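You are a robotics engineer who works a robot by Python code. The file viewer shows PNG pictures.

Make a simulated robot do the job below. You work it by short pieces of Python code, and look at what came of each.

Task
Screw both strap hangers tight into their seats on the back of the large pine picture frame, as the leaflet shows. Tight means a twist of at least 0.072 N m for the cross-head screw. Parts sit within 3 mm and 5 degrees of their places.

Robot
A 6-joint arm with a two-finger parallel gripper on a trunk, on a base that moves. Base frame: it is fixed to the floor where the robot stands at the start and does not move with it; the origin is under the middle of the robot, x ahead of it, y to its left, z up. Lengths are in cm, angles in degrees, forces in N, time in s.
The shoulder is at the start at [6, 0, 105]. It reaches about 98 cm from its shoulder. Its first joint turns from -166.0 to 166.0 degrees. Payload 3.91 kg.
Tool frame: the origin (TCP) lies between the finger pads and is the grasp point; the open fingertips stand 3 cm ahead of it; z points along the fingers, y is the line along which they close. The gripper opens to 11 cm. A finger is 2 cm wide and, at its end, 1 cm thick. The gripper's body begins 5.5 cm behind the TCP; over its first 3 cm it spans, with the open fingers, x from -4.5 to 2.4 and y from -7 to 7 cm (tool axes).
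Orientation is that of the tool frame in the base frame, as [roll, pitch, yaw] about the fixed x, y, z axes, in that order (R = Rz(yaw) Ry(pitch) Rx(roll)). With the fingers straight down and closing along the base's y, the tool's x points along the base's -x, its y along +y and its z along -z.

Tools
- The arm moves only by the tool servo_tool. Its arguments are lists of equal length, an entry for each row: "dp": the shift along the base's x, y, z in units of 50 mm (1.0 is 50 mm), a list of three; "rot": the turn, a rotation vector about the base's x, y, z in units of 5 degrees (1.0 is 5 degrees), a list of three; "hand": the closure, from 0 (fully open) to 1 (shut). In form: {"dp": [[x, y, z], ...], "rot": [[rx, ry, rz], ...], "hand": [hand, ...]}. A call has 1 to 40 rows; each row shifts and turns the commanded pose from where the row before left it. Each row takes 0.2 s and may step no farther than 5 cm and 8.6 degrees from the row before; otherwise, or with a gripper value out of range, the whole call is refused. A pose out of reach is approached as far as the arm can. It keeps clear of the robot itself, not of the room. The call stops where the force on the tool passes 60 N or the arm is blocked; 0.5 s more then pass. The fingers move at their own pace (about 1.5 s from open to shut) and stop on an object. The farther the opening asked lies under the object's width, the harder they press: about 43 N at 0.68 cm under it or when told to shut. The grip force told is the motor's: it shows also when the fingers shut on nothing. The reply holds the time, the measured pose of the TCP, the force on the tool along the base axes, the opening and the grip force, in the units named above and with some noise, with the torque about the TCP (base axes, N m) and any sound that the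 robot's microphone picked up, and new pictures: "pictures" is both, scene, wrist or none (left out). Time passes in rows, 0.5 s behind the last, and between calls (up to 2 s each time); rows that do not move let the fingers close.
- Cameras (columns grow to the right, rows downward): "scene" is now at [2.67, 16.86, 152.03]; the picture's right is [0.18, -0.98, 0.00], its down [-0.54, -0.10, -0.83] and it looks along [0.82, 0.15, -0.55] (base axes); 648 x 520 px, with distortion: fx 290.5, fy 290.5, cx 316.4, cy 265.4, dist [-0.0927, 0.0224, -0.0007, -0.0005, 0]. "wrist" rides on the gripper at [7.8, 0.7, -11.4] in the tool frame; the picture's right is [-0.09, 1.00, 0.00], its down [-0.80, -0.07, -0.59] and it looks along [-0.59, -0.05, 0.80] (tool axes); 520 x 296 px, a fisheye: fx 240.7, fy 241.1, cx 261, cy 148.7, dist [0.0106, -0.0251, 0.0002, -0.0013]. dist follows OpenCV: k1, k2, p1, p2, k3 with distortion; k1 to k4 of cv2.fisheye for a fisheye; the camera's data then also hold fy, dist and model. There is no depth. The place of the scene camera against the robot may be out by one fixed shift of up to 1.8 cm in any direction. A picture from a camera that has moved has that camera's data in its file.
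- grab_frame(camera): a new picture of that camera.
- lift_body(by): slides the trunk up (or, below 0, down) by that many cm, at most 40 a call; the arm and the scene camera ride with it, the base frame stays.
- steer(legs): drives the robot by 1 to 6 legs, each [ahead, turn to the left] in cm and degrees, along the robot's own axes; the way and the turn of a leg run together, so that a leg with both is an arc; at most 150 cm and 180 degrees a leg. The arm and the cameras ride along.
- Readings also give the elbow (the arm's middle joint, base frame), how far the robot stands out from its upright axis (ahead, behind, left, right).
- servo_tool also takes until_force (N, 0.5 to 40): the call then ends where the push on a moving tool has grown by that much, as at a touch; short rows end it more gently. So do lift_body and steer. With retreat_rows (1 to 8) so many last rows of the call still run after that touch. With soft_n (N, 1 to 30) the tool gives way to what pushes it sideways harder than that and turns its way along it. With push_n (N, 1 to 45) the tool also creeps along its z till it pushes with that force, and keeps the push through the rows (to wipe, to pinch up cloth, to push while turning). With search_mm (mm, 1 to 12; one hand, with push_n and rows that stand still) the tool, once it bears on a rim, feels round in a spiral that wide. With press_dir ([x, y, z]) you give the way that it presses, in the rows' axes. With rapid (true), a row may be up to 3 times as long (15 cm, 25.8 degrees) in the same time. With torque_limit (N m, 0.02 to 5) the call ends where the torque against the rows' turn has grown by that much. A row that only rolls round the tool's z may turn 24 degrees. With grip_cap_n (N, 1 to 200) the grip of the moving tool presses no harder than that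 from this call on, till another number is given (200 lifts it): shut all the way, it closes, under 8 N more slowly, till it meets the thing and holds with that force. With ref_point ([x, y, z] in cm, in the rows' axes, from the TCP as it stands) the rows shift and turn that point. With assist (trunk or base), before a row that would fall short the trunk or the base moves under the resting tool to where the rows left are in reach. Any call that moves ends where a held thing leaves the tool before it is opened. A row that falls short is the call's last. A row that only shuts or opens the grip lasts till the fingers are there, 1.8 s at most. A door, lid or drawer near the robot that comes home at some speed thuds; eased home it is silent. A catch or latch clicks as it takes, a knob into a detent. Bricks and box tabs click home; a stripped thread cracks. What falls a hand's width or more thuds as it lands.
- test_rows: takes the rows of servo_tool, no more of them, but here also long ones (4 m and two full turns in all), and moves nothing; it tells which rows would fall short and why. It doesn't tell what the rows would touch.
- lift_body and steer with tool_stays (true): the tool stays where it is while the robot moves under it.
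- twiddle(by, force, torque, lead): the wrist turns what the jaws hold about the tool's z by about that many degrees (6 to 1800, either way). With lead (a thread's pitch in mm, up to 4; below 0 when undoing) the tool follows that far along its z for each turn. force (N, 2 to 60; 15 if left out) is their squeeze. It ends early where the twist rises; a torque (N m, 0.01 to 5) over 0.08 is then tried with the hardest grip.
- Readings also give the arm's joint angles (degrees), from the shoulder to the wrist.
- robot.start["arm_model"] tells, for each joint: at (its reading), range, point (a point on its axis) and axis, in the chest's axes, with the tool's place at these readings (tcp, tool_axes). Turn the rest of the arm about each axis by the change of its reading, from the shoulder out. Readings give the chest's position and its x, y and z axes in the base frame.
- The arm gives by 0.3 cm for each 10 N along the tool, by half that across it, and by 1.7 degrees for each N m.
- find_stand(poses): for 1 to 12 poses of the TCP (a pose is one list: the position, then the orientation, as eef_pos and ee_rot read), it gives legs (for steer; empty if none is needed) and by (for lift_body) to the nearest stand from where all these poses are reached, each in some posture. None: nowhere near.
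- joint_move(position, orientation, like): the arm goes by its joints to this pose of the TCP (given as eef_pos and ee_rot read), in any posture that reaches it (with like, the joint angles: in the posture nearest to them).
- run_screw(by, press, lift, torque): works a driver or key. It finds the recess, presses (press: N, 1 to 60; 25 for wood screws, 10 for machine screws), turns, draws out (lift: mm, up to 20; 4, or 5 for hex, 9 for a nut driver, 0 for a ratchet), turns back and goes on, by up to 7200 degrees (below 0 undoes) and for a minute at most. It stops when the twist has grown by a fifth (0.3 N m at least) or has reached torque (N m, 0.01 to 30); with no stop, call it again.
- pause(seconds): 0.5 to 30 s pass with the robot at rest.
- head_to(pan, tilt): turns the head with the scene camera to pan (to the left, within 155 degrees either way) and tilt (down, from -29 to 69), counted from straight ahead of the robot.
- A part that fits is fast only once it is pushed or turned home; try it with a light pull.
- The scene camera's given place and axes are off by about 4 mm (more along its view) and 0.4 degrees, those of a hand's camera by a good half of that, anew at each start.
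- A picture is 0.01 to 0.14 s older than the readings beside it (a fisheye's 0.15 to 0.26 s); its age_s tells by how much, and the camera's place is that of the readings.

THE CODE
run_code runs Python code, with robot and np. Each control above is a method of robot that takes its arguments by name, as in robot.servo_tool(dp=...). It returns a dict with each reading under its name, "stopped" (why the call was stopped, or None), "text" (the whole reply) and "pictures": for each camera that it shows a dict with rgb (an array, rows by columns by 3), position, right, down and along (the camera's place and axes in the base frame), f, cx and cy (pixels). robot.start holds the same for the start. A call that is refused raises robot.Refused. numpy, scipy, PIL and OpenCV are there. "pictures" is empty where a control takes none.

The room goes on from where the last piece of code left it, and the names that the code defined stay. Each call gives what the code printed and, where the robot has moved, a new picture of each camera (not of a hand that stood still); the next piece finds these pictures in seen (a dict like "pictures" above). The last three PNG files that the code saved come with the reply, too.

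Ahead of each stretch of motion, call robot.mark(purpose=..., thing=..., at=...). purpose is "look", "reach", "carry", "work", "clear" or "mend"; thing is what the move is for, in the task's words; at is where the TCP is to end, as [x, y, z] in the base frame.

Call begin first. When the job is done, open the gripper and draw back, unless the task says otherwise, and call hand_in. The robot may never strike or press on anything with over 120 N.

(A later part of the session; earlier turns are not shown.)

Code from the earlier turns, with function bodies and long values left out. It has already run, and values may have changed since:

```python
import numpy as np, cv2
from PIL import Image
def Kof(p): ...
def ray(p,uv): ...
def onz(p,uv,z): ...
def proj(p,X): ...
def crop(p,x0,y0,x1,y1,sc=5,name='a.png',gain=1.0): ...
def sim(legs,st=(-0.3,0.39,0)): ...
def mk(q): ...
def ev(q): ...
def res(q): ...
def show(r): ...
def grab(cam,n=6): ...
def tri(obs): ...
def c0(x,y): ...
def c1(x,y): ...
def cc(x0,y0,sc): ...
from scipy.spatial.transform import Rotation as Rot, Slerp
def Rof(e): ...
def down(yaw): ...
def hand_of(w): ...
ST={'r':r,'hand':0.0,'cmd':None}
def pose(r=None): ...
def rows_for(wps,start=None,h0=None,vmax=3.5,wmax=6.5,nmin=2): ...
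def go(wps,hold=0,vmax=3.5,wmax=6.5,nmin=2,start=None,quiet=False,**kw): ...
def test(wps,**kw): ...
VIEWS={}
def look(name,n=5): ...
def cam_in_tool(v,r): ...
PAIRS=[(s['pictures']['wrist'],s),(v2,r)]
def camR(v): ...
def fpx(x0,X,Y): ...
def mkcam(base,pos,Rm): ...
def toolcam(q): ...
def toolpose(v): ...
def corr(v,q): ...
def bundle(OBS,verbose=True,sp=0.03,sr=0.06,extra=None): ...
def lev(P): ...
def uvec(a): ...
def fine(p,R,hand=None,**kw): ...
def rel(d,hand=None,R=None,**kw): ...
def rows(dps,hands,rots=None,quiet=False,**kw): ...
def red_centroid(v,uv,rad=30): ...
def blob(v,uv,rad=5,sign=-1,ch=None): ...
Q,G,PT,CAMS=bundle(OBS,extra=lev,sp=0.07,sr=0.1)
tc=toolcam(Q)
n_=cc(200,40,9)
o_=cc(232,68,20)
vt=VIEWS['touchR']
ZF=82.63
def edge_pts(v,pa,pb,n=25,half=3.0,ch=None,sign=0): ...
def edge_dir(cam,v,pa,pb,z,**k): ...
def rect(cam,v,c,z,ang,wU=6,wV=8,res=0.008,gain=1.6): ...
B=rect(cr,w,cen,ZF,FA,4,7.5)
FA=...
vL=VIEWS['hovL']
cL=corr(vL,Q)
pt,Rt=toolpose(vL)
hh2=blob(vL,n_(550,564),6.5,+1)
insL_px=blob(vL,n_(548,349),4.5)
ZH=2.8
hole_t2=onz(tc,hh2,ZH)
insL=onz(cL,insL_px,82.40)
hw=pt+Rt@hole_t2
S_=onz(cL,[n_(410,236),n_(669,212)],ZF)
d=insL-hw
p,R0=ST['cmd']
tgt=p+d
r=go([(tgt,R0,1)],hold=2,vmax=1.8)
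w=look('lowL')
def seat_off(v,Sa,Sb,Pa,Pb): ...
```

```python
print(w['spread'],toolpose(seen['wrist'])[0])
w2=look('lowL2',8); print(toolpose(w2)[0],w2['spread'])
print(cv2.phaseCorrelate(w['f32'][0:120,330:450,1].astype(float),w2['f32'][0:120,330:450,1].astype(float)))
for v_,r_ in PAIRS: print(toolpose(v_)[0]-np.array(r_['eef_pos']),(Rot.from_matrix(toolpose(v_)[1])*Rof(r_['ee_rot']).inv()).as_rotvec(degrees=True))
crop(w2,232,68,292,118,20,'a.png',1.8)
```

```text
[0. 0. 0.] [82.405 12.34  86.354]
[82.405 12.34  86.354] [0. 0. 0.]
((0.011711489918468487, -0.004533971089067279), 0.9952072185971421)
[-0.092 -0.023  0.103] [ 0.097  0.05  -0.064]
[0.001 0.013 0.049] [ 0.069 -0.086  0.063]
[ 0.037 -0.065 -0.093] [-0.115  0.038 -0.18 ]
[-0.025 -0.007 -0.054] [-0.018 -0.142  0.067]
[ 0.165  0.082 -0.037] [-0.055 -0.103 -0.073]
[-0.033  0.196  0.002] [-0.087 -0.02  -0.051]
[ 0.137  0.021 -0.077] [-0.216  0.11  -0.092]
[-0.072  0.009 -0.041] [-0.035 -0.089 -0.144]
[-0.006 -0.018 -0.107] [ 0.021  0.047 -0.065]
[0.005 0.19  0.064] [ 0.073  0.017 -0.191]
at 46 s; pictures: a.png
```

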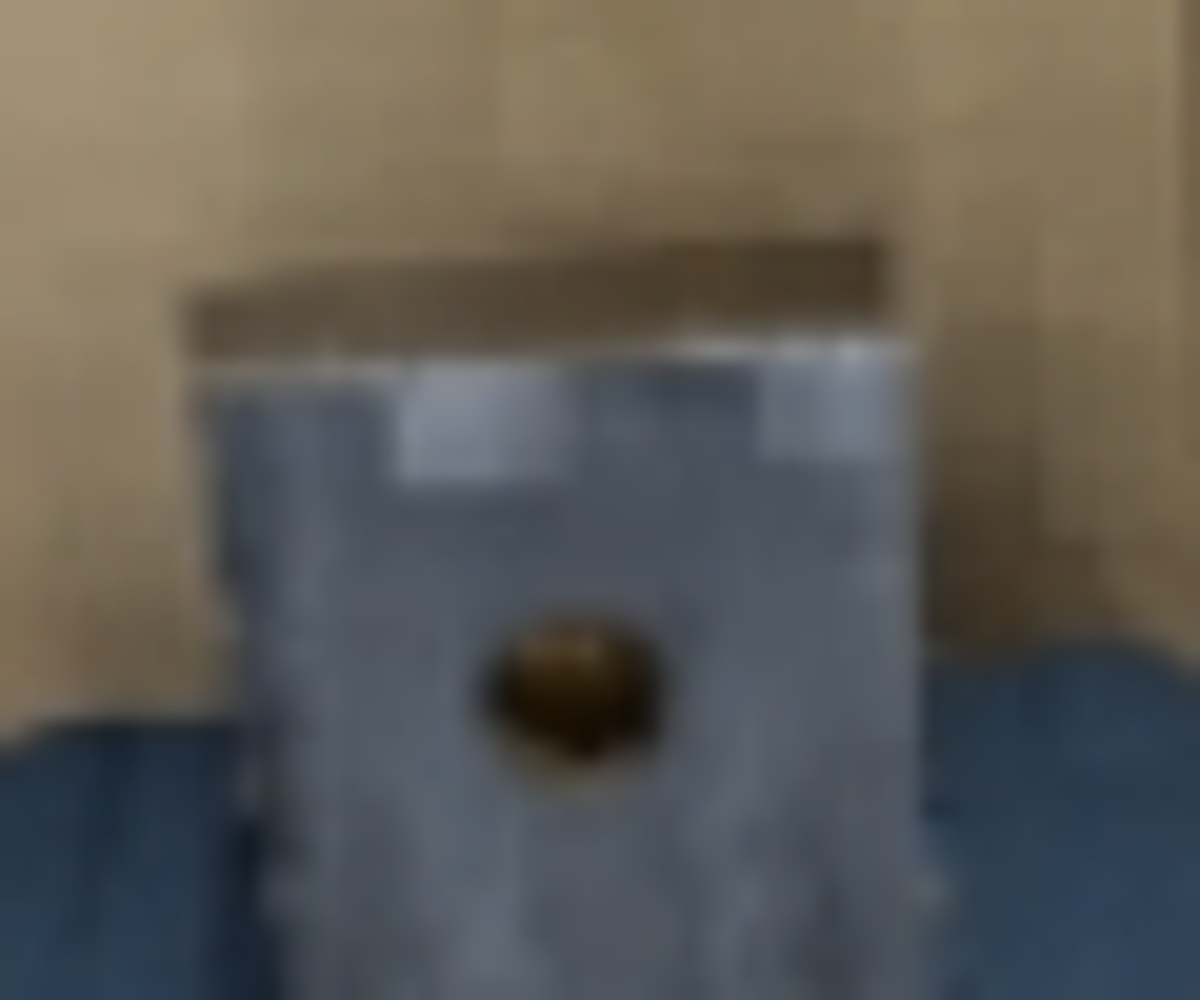

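```python
d=0.07*uvec(FA)+0.11*uvec(FA+90)
p,R0=ST['cmd']
dps=[d+[0,0,-0.2]]+[[0,0,-0.12]]+[[0,0,-0.08]]*7
r=rows(dps,[1]*9,until_force=2.5)
ST['cmd']=(np.r_[(p+d)[:2],r['eef_pos'][2]],R0)
w=look('touchL',8); PAIRS.append((w,r)); crop(w,232,68,292,118,20,'a.png',1.8)
```

```text
clock: 48.0
eef_pos: [82.26, 12.58, 85.86]
ee_rot: [-179.9, -0.1, -64.1]
ft_force: [1.0, -0.6, -0.1]
ft_torque: [-0.05, -0.02, 0.02]
grip_width: 2.1
grip_force: 24.0
joint angles: [-11.1, 43.8, 0.0, 94.0, -0.1, 42.2, 13.3]
elbow: [99.59, -8.81, 131.27]
joints allow a turn about the tool's z of: [160.0, -180.0]
trunk travel left (down, up): [-47.5, 13.5]
robot x, y, heading: [121.45, -38.38, 118.1]
stands out: [68.3, 26.0, 26.3, 26.3]
chest position: [121.6, -37.86, 104.97]
chest axes: [[-0.4688, 0.8833, -0.0001], [-0.8833, -0.4688, 0.0], [-0.0001, 0.0001, 1.0]]
head pan, tilt: [10.2, 33.5]
stopped in row 7: the force on the tool changed by as much as was asked; the commanded pose now lies on the row's line, as far along as the tool got
at 48 s; pictures: scene, wrist, a.png
```

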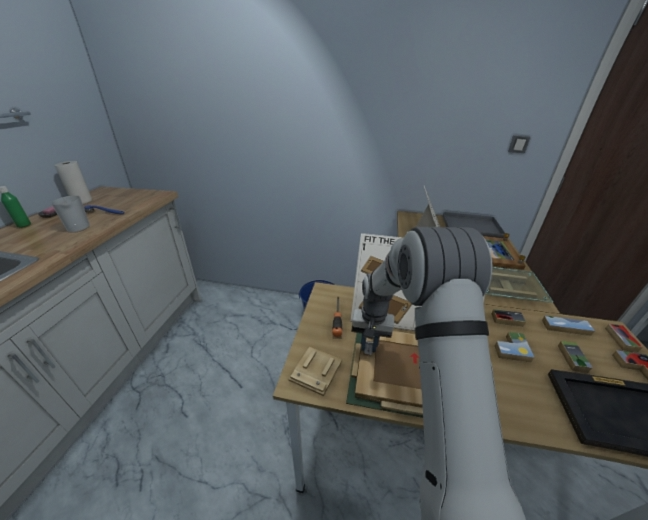

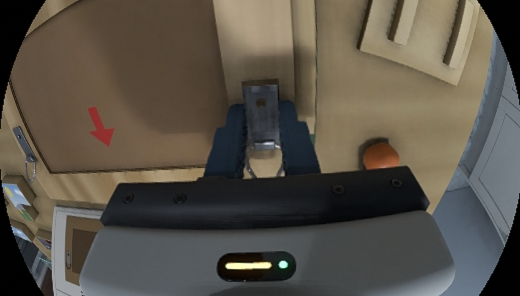

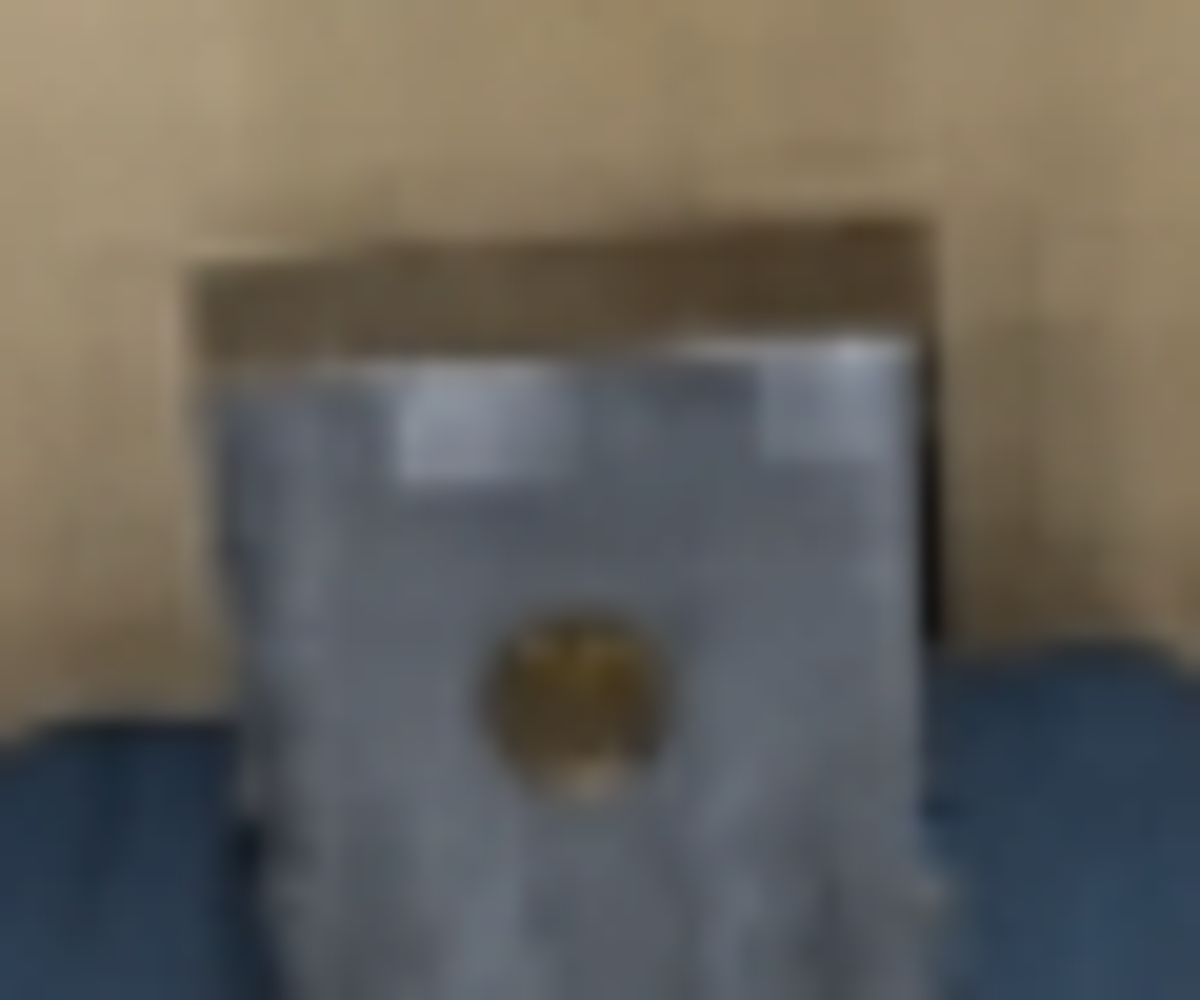

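```python
seat_off(w,o_(185,262),o_(935,215),o_(190,372),o_(915,327)); print(ST['cmd'][0],toolpose(w)[0])
seat_off(vt,o_(183,336),o_(937,272),o_(192,388),o_(912,335)); print(toolpose(vt)[0])
```

```text
2.75 seat w 2.40 plate w 2.27 dU -0.039 dV(+0.1) -0.115 [83.379 10.339 82.63 ]
2.9 seat w 2.40 plate w 2.30 dU -0.046 dV(+0.1) -0.173 [83.379 10.339 82.63 ]
[82.375 12.681 85.86 ] [82.334 12.586 85.804]
2.75 seat w 2.41 plate w 2.26 dU -0.029 dV(+0.1) 0.025 [108.149  22.6    82.63 ]
2.9 seat w 2.41 plate w 2.29 dU -0.035 dV(+0.1) -0.033 [108.149  22.6    82.63 ]
[107.167  24.686  85.682]
at 48 s; pictures: none, as the robot has not moved
```

```python
d=-0.02*uvec(FA)-0.15*uvec(FA+90)
r=rows([d+[0,0,-0.1],[0,0,0]],[1,1],quiet=True); show(r)
w=look('touchL2',8); PAIRS.append((w,r)); crop(w,232,68,292,118,20,'a.png',1.8); print(toolpose(w)[0])
```

```text
{'stopped': None, 'clock': 48.4, 'eef_pos': [82.26, 12.58, 85.86], 'ee_rot': [180.0, -0.1, -64.1], 'ft_force': [0.8, -0.4, 2.4], 'ft_torque': [-0.03, 0.04, -0.01], 'grip_width': 2.1, 'grip_force': 24.7, 'joint angles': [-11.1, 43.9, 0.0, 94.0, 0.0, 42.1, 13.2], 'robot x, y, heading': [121.45, -38.38, 118.1]}
[82.343 12.586 85.807]
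at 48 s; pictures: scene, wrist, a.png
```

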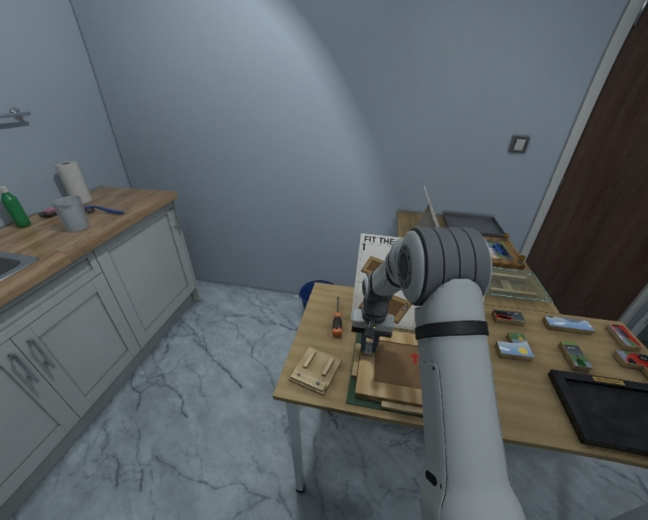

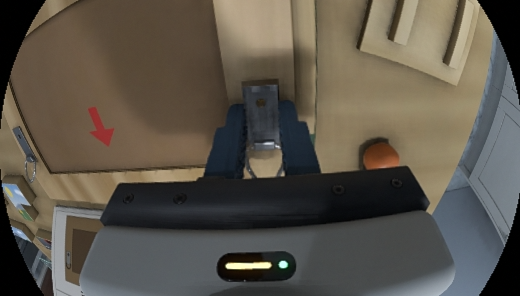

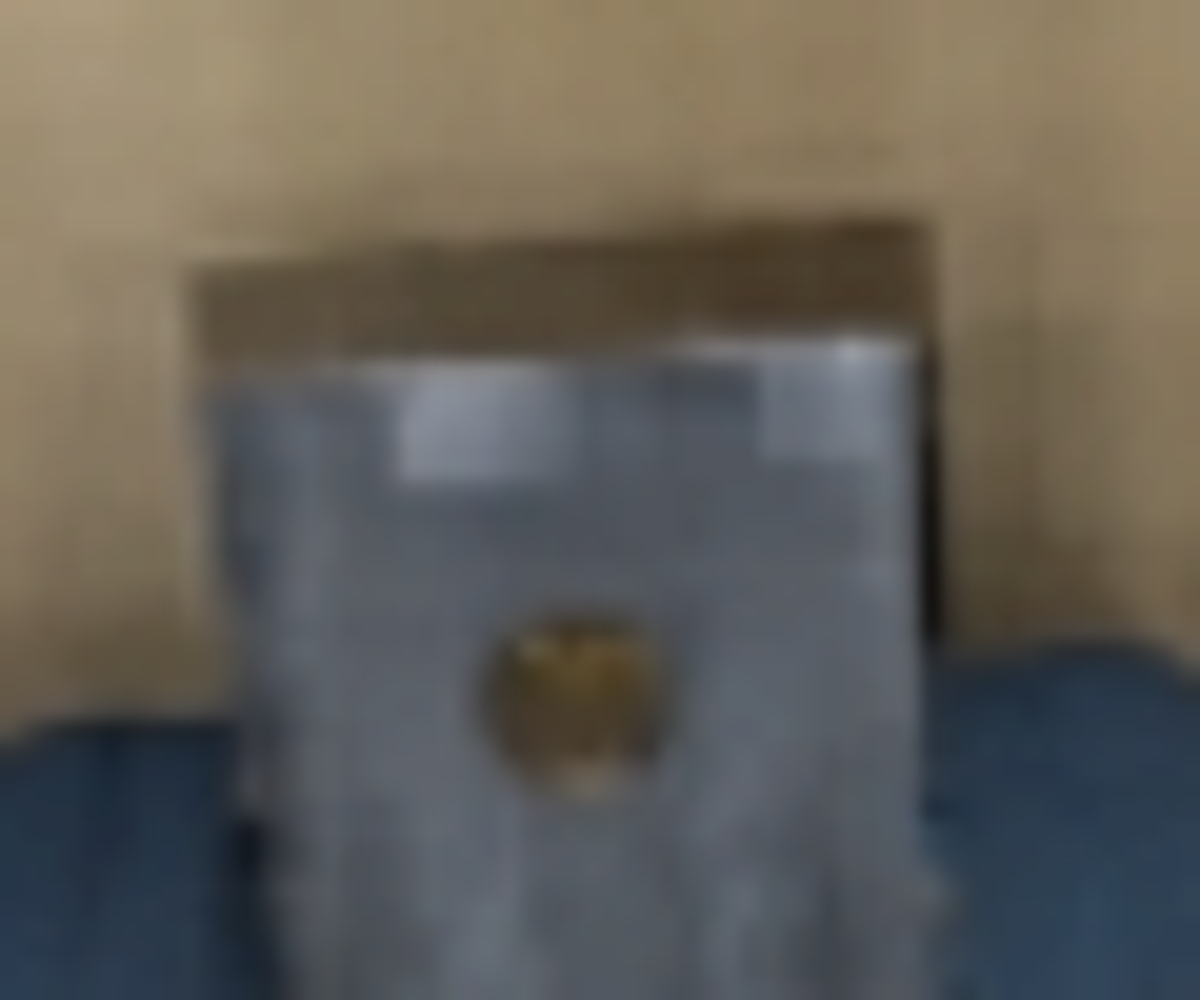

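```python
d=-0.06*uvec(FA+90)
r=rows([d+[0,0,0.28],[0,0,0]],[1,1],quiet=True); show(r)
w=look('touchL3',8); PAIRS.append((w,r)); crop(w,232,68,292,118,20,'a.png',1.8); print(toolpose(w)[0])
```

```text
{'stopped': None, 'clock': 48.9, 'eef_pos': [82.36, 12.38, 85.73], 'ee_rot': [-179.9, -0.2, -64.1], 'ft_force': [-0.8, 0.6, -1.0], 'ft_torque': [0.02, -0.04, 0.01], 'grip_width': 2.1, 'grip_force': 24.7, 'joint angles': [-11.2, 43.7, 0.0, 94.3, -0.1, 42.1, 13.4], 'robot x, y, heading': [121.45, -38.38, 118.1]}
[82.291 12.504 85.796]
at 49 s; pictures: scene, wrist, a.png
```

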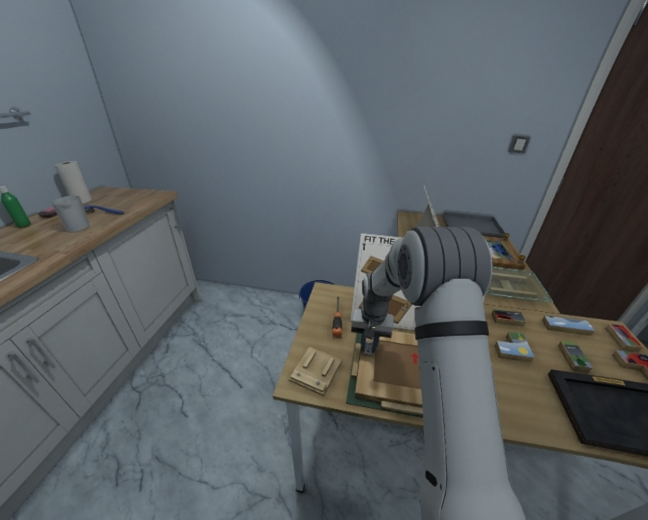

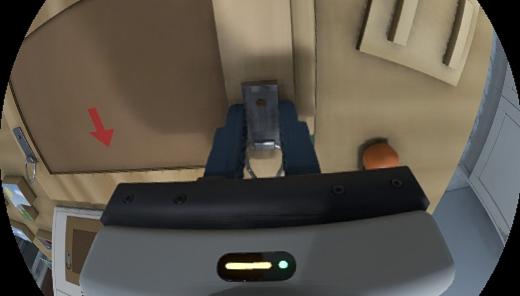

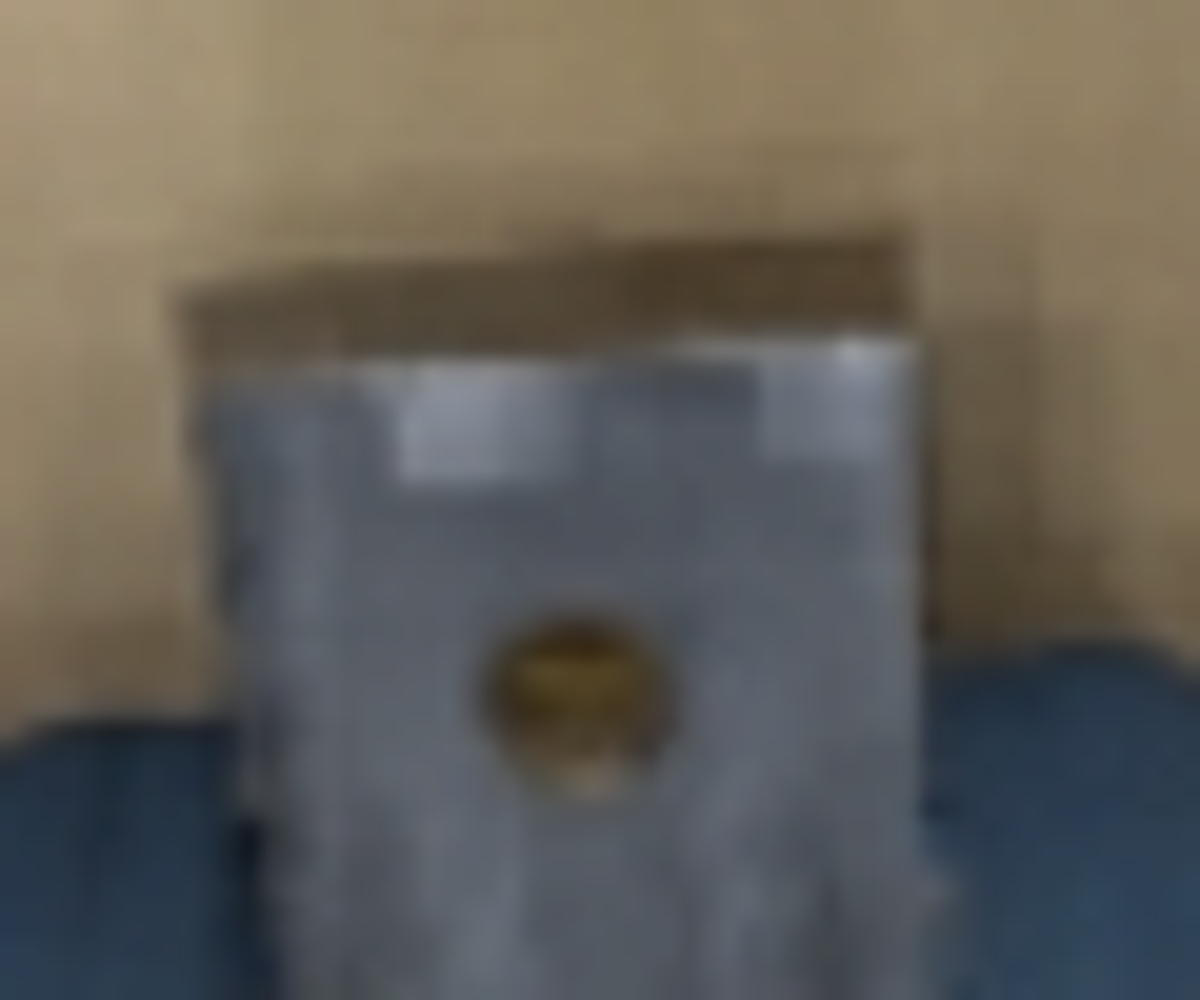

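```python
d=-0.12*uvec(FA+90)+0.01*uvec(FA)
r=rows([d,[0,0,0]],[1,1],quiet=True); show(r)
w=look('touchL4',8); PAIRS.append((w,r)); crop(w,232,68,292,118,20,'a.png',1.8); print(toolpose(w)[0])
```

```text
{'stopped': None, 'clock': 49.4, 'eef_pos': [82.37, 12.3, 85.9], 'ee_rot': [-179.9, -0.2, -64.1], 'ft_force': [-0.2, 0.3, 0.3], 'ft_torque': [-0.02, 0.02, -0.01], 'grip_width': 2.1, 'grip_force': 24.0, 'joint angles': [-11.2, 43.5, 0.0, 94.5, -0.1, 42.1, 13.4], 'robot x, y, heading': [121.45, -38.38, 118.1]}
[82.27  12.367 85.891]
at 49 s; pictures: scene, wrist, a.png
```

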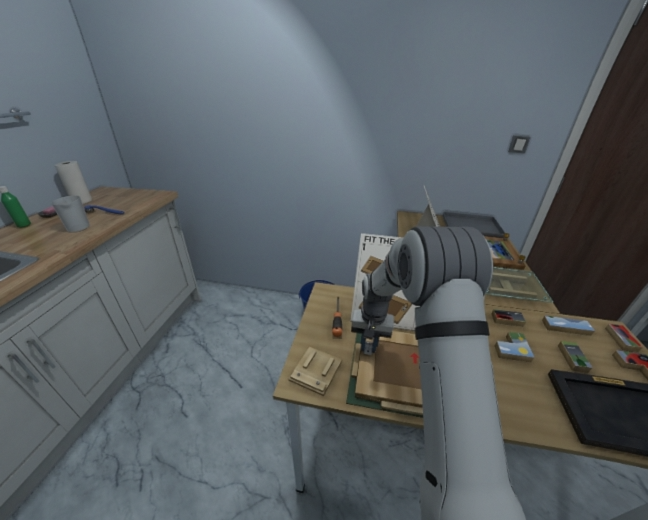

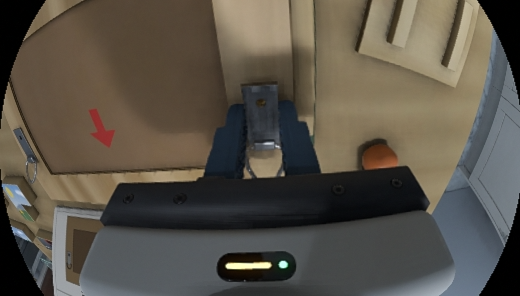

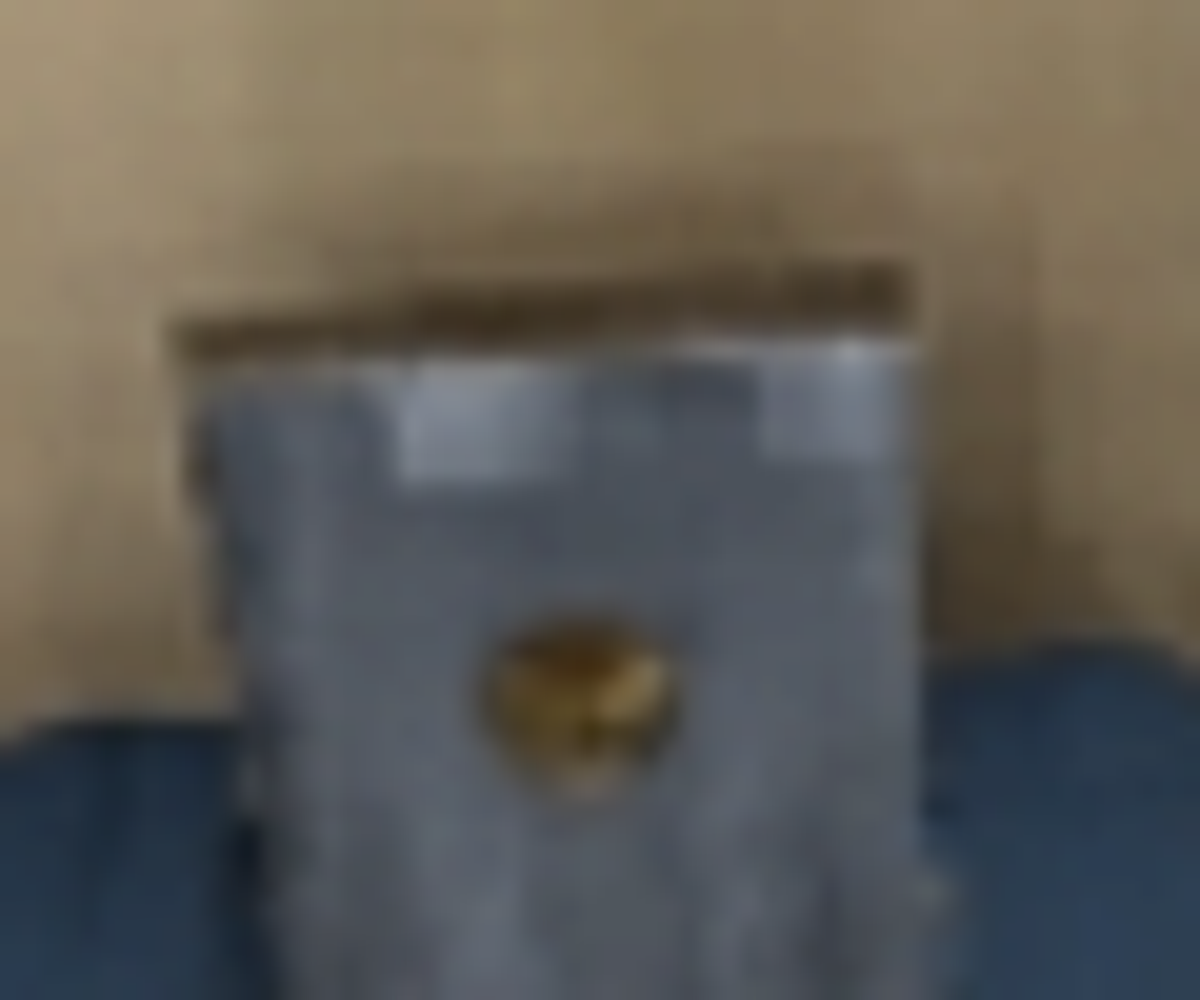

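```python
robot.mark(purpose="clear",thing="second strap hanger",at=[82.4,12.4,89.0])
r=rows([[0,0,0]],[hand_of(3.4)],quiet=True); show(r)
w=look('relL',12); PAIRS.append((w,r)); crop(w,232,72,292,152,14,'a.png',1.8)
cenL=np.array([83.37,10.33,0])+uvec(FA+90)*2.5
Image.fromarray(np.hstack([rect(cL,vL,cenL,ZF,FA,4,7.5),rect(corr(w,Q),w,cenL,ZF+.1,FA,4,7.5),B])).save('b.png')
```

```text
{'stopped': None, 'clock': 50.2, 'eef_pos': [82.35, 12.32, 85.88], 'ee_rot': [-179.9, -0.2, -64.1], 'ft_force': [0.2, 0.1, -1.0], 'ft_torque': [0.04, 0.01, 0.0], 'grip_width': 3.38, 'grip_force': 0.1, 'joint angles': [-11.2, 43.6, 0.0, 94.4, -0.1, 42.1, 13.4], 'robot x, y, heading': [121.45, -38.38, 118.1]}
at 50 s; pictures: scene, wrist, a.png, b.png
```

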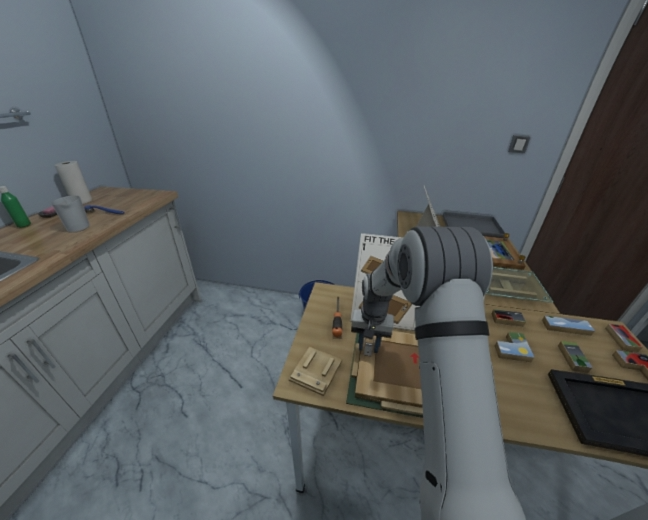

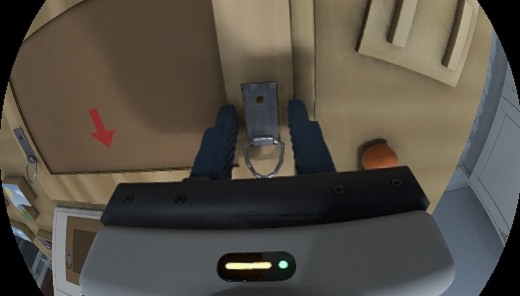

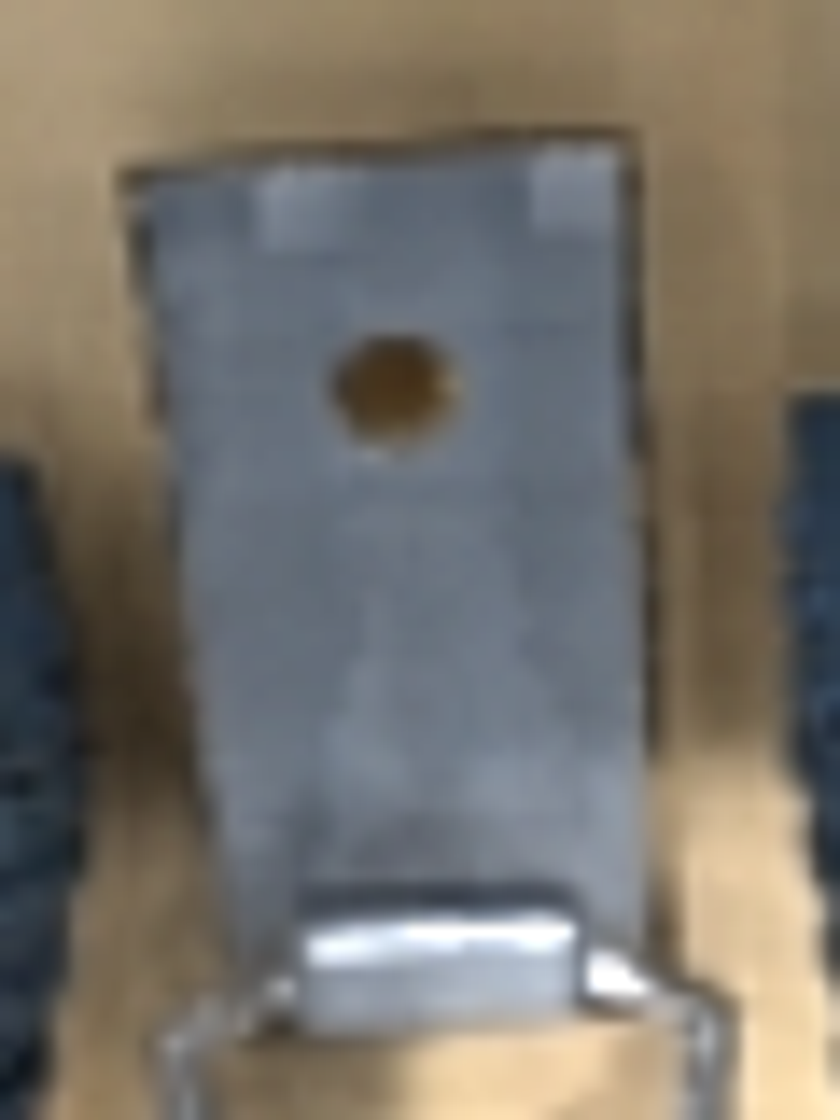

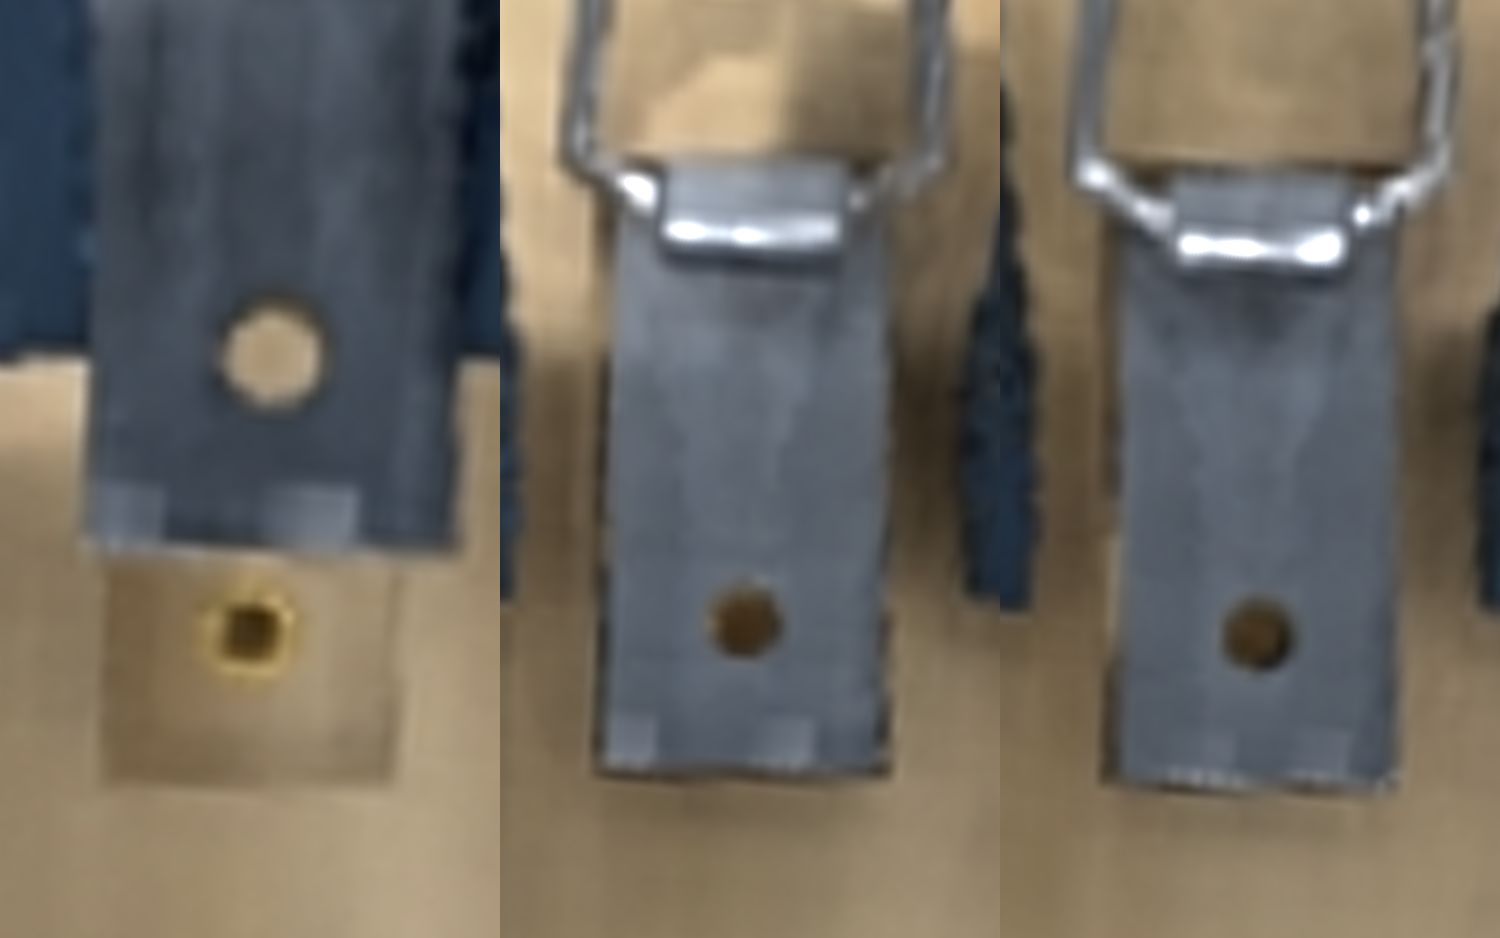

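```python
vA=VIEWS['grA']; vB=VIEWS['grB']
def tile(specs,name,sc=20,gain=1.0):
    ims=[np.array(Image.fromarray(np.clip(v['f32'][y-h:y+h,x-h:x+h]*gain,0,255).astype(np.uint8)).resize((2*h*sc,2*h*sc),Image.BICUBIC)) for v,x,y,h in specs]
    rowsI=[np.hstack(ims[i:i+2]) for i in range(0,len(ims),2)]; Image.fromarray(np.vstack(rowsI)).save(name)
tile([(vA,151,46,16),(vA,250,30,16),(vB,255,31,16),(vB,357,27,16)],'a.png',20,1.1)
```

```text
at 50 s; pictures: a.png
```

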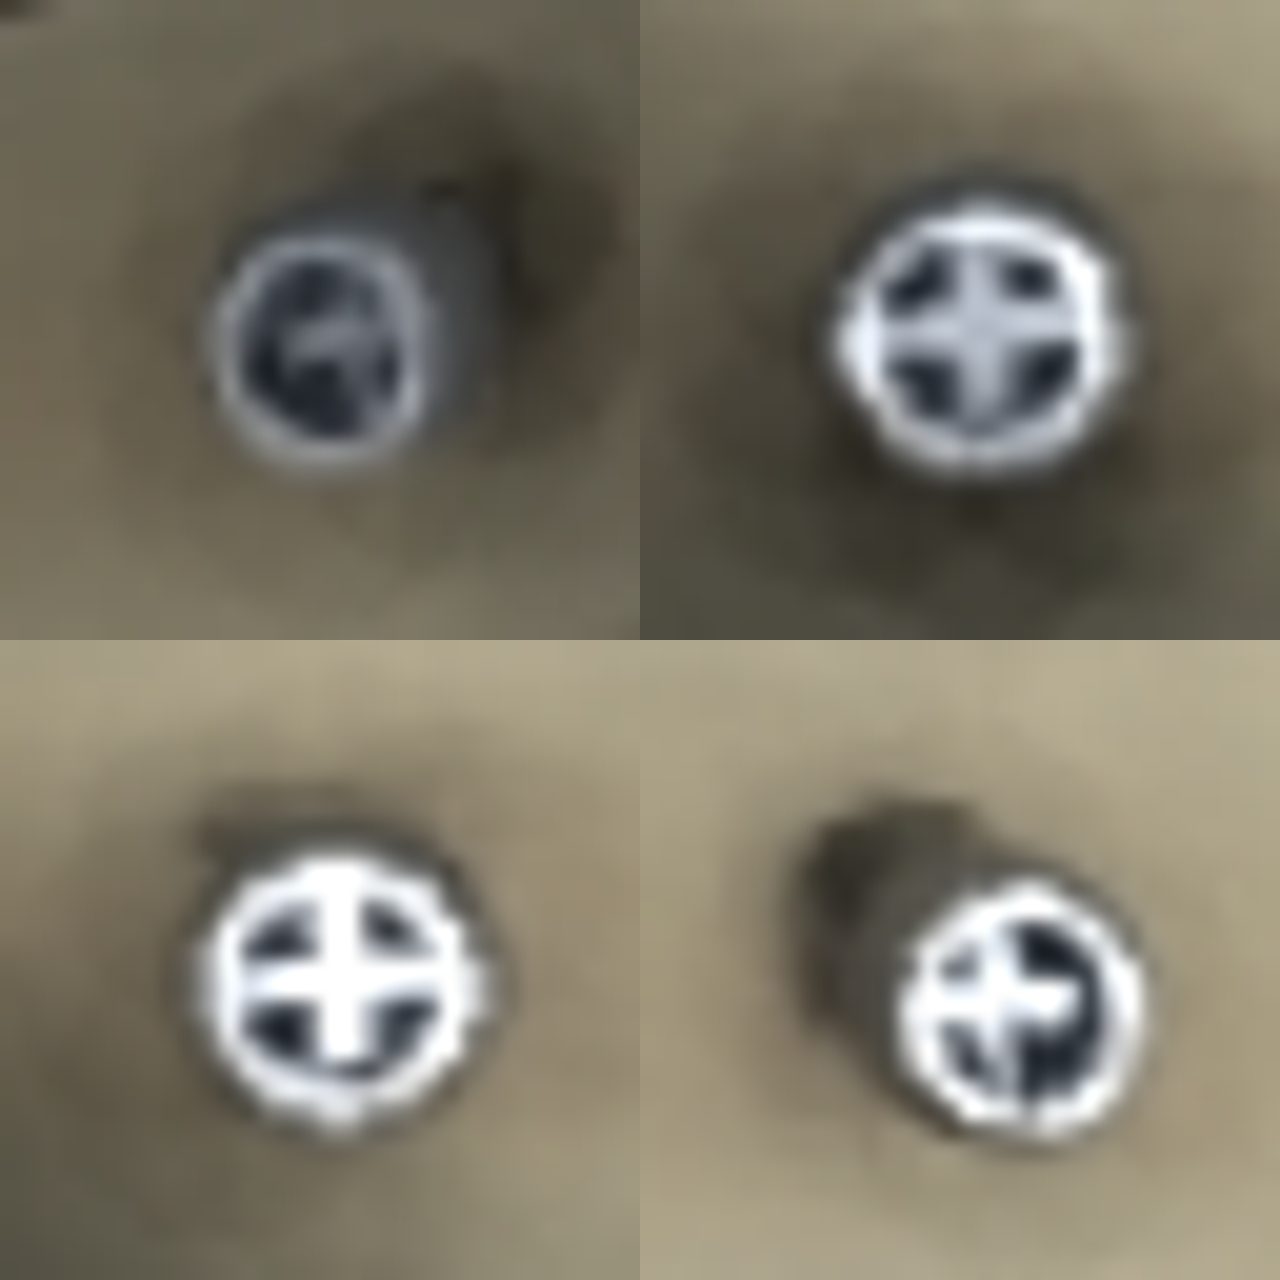

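```python
p,R0=ST['cmd']; sB=np.array([77.42,-5.52,81.97]); Rk=down(-66); hs=hand_of(2.6)
robot.mark(purpose="reach",thing="cross-head screw",at=[77.42,-5.52,84.55])
r=go([(p+[0,0,3.0],R0,hand_of(3.4)),(p+[-1,-4,3.8],R0,hs),(np.r_[sB[:2],88.0],Rk,hs),(np.r_[sB[:2],85.9],Rk,hs)],hold=2,vmax=2.8)
w=look('hovS1',8); PAIRS.append((w,r)); crop(w,220,70,310,150,14,'a.png',1.3)
```

```text
clock: 52.9
eef_pos: [77.36, -5.86, 85.87]
ee_rot: [-179.8, 0.1, -66.1]
ft_force: [-0.5, -0.3, 0.1]
mean force: [-0.08, -0.16, -0.01]
ft_torque: [-0.01, 0.0, 0.0]
grip_width: 2.63
grip_force: 0.0
joint angles: [-29.3, 35.3, 0.0, 112.1, -0.5, 32.6, 33.8]
elbow: [96.69, -18.39, 135.45]
joints allow a turn about the tool's z of: [140.0, -200.0]
trunk travel left (down, up): [-47.5, 13.5]
robot x, y, heading: [121.45, -38.39, 118.1]
stands out: [55.0, 26.0, 29.9, 26.3]
chest position: [121.6, -37.86, 104.98]
chest axes: [[-0.4688, 0.8833, -0.0001], [-0.8833, -0.4688, 0.0], [-0.0001, 0.0001, 1.0]]
head pan, tilt: [10.2, 33.5]
at 53 s; pictures: scene, wrist, a.png
```

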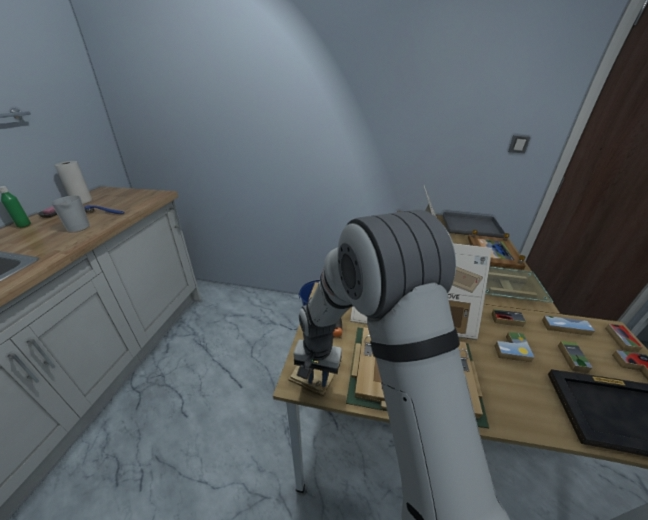

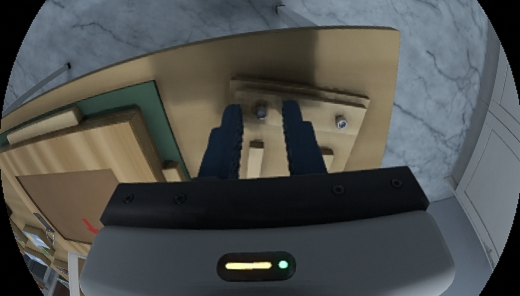

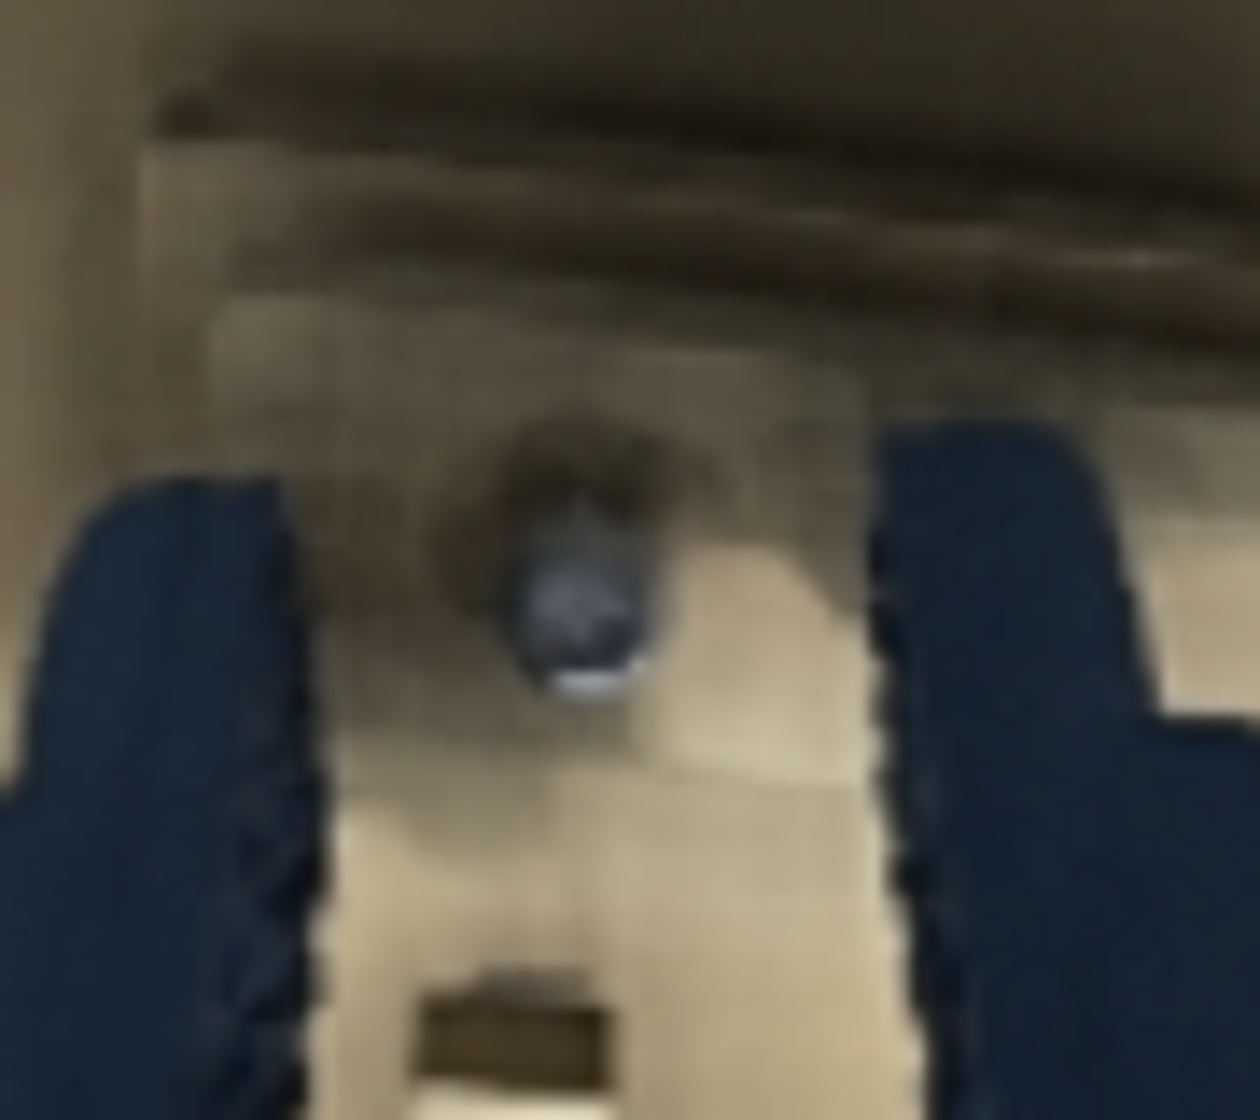

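```python
vS=VIEWS['hovS1']
tile([(vS,262,112,14),(vS,342,121,14)],'a.png',24,1.8)
crop(vS,100,20,410,190,4,'b.png',1.5)
crop(vA,40,0,300,180,5,'c.png',1.5)
```

```text
at 53 s; pictures: a.png, b.png, c.png
```

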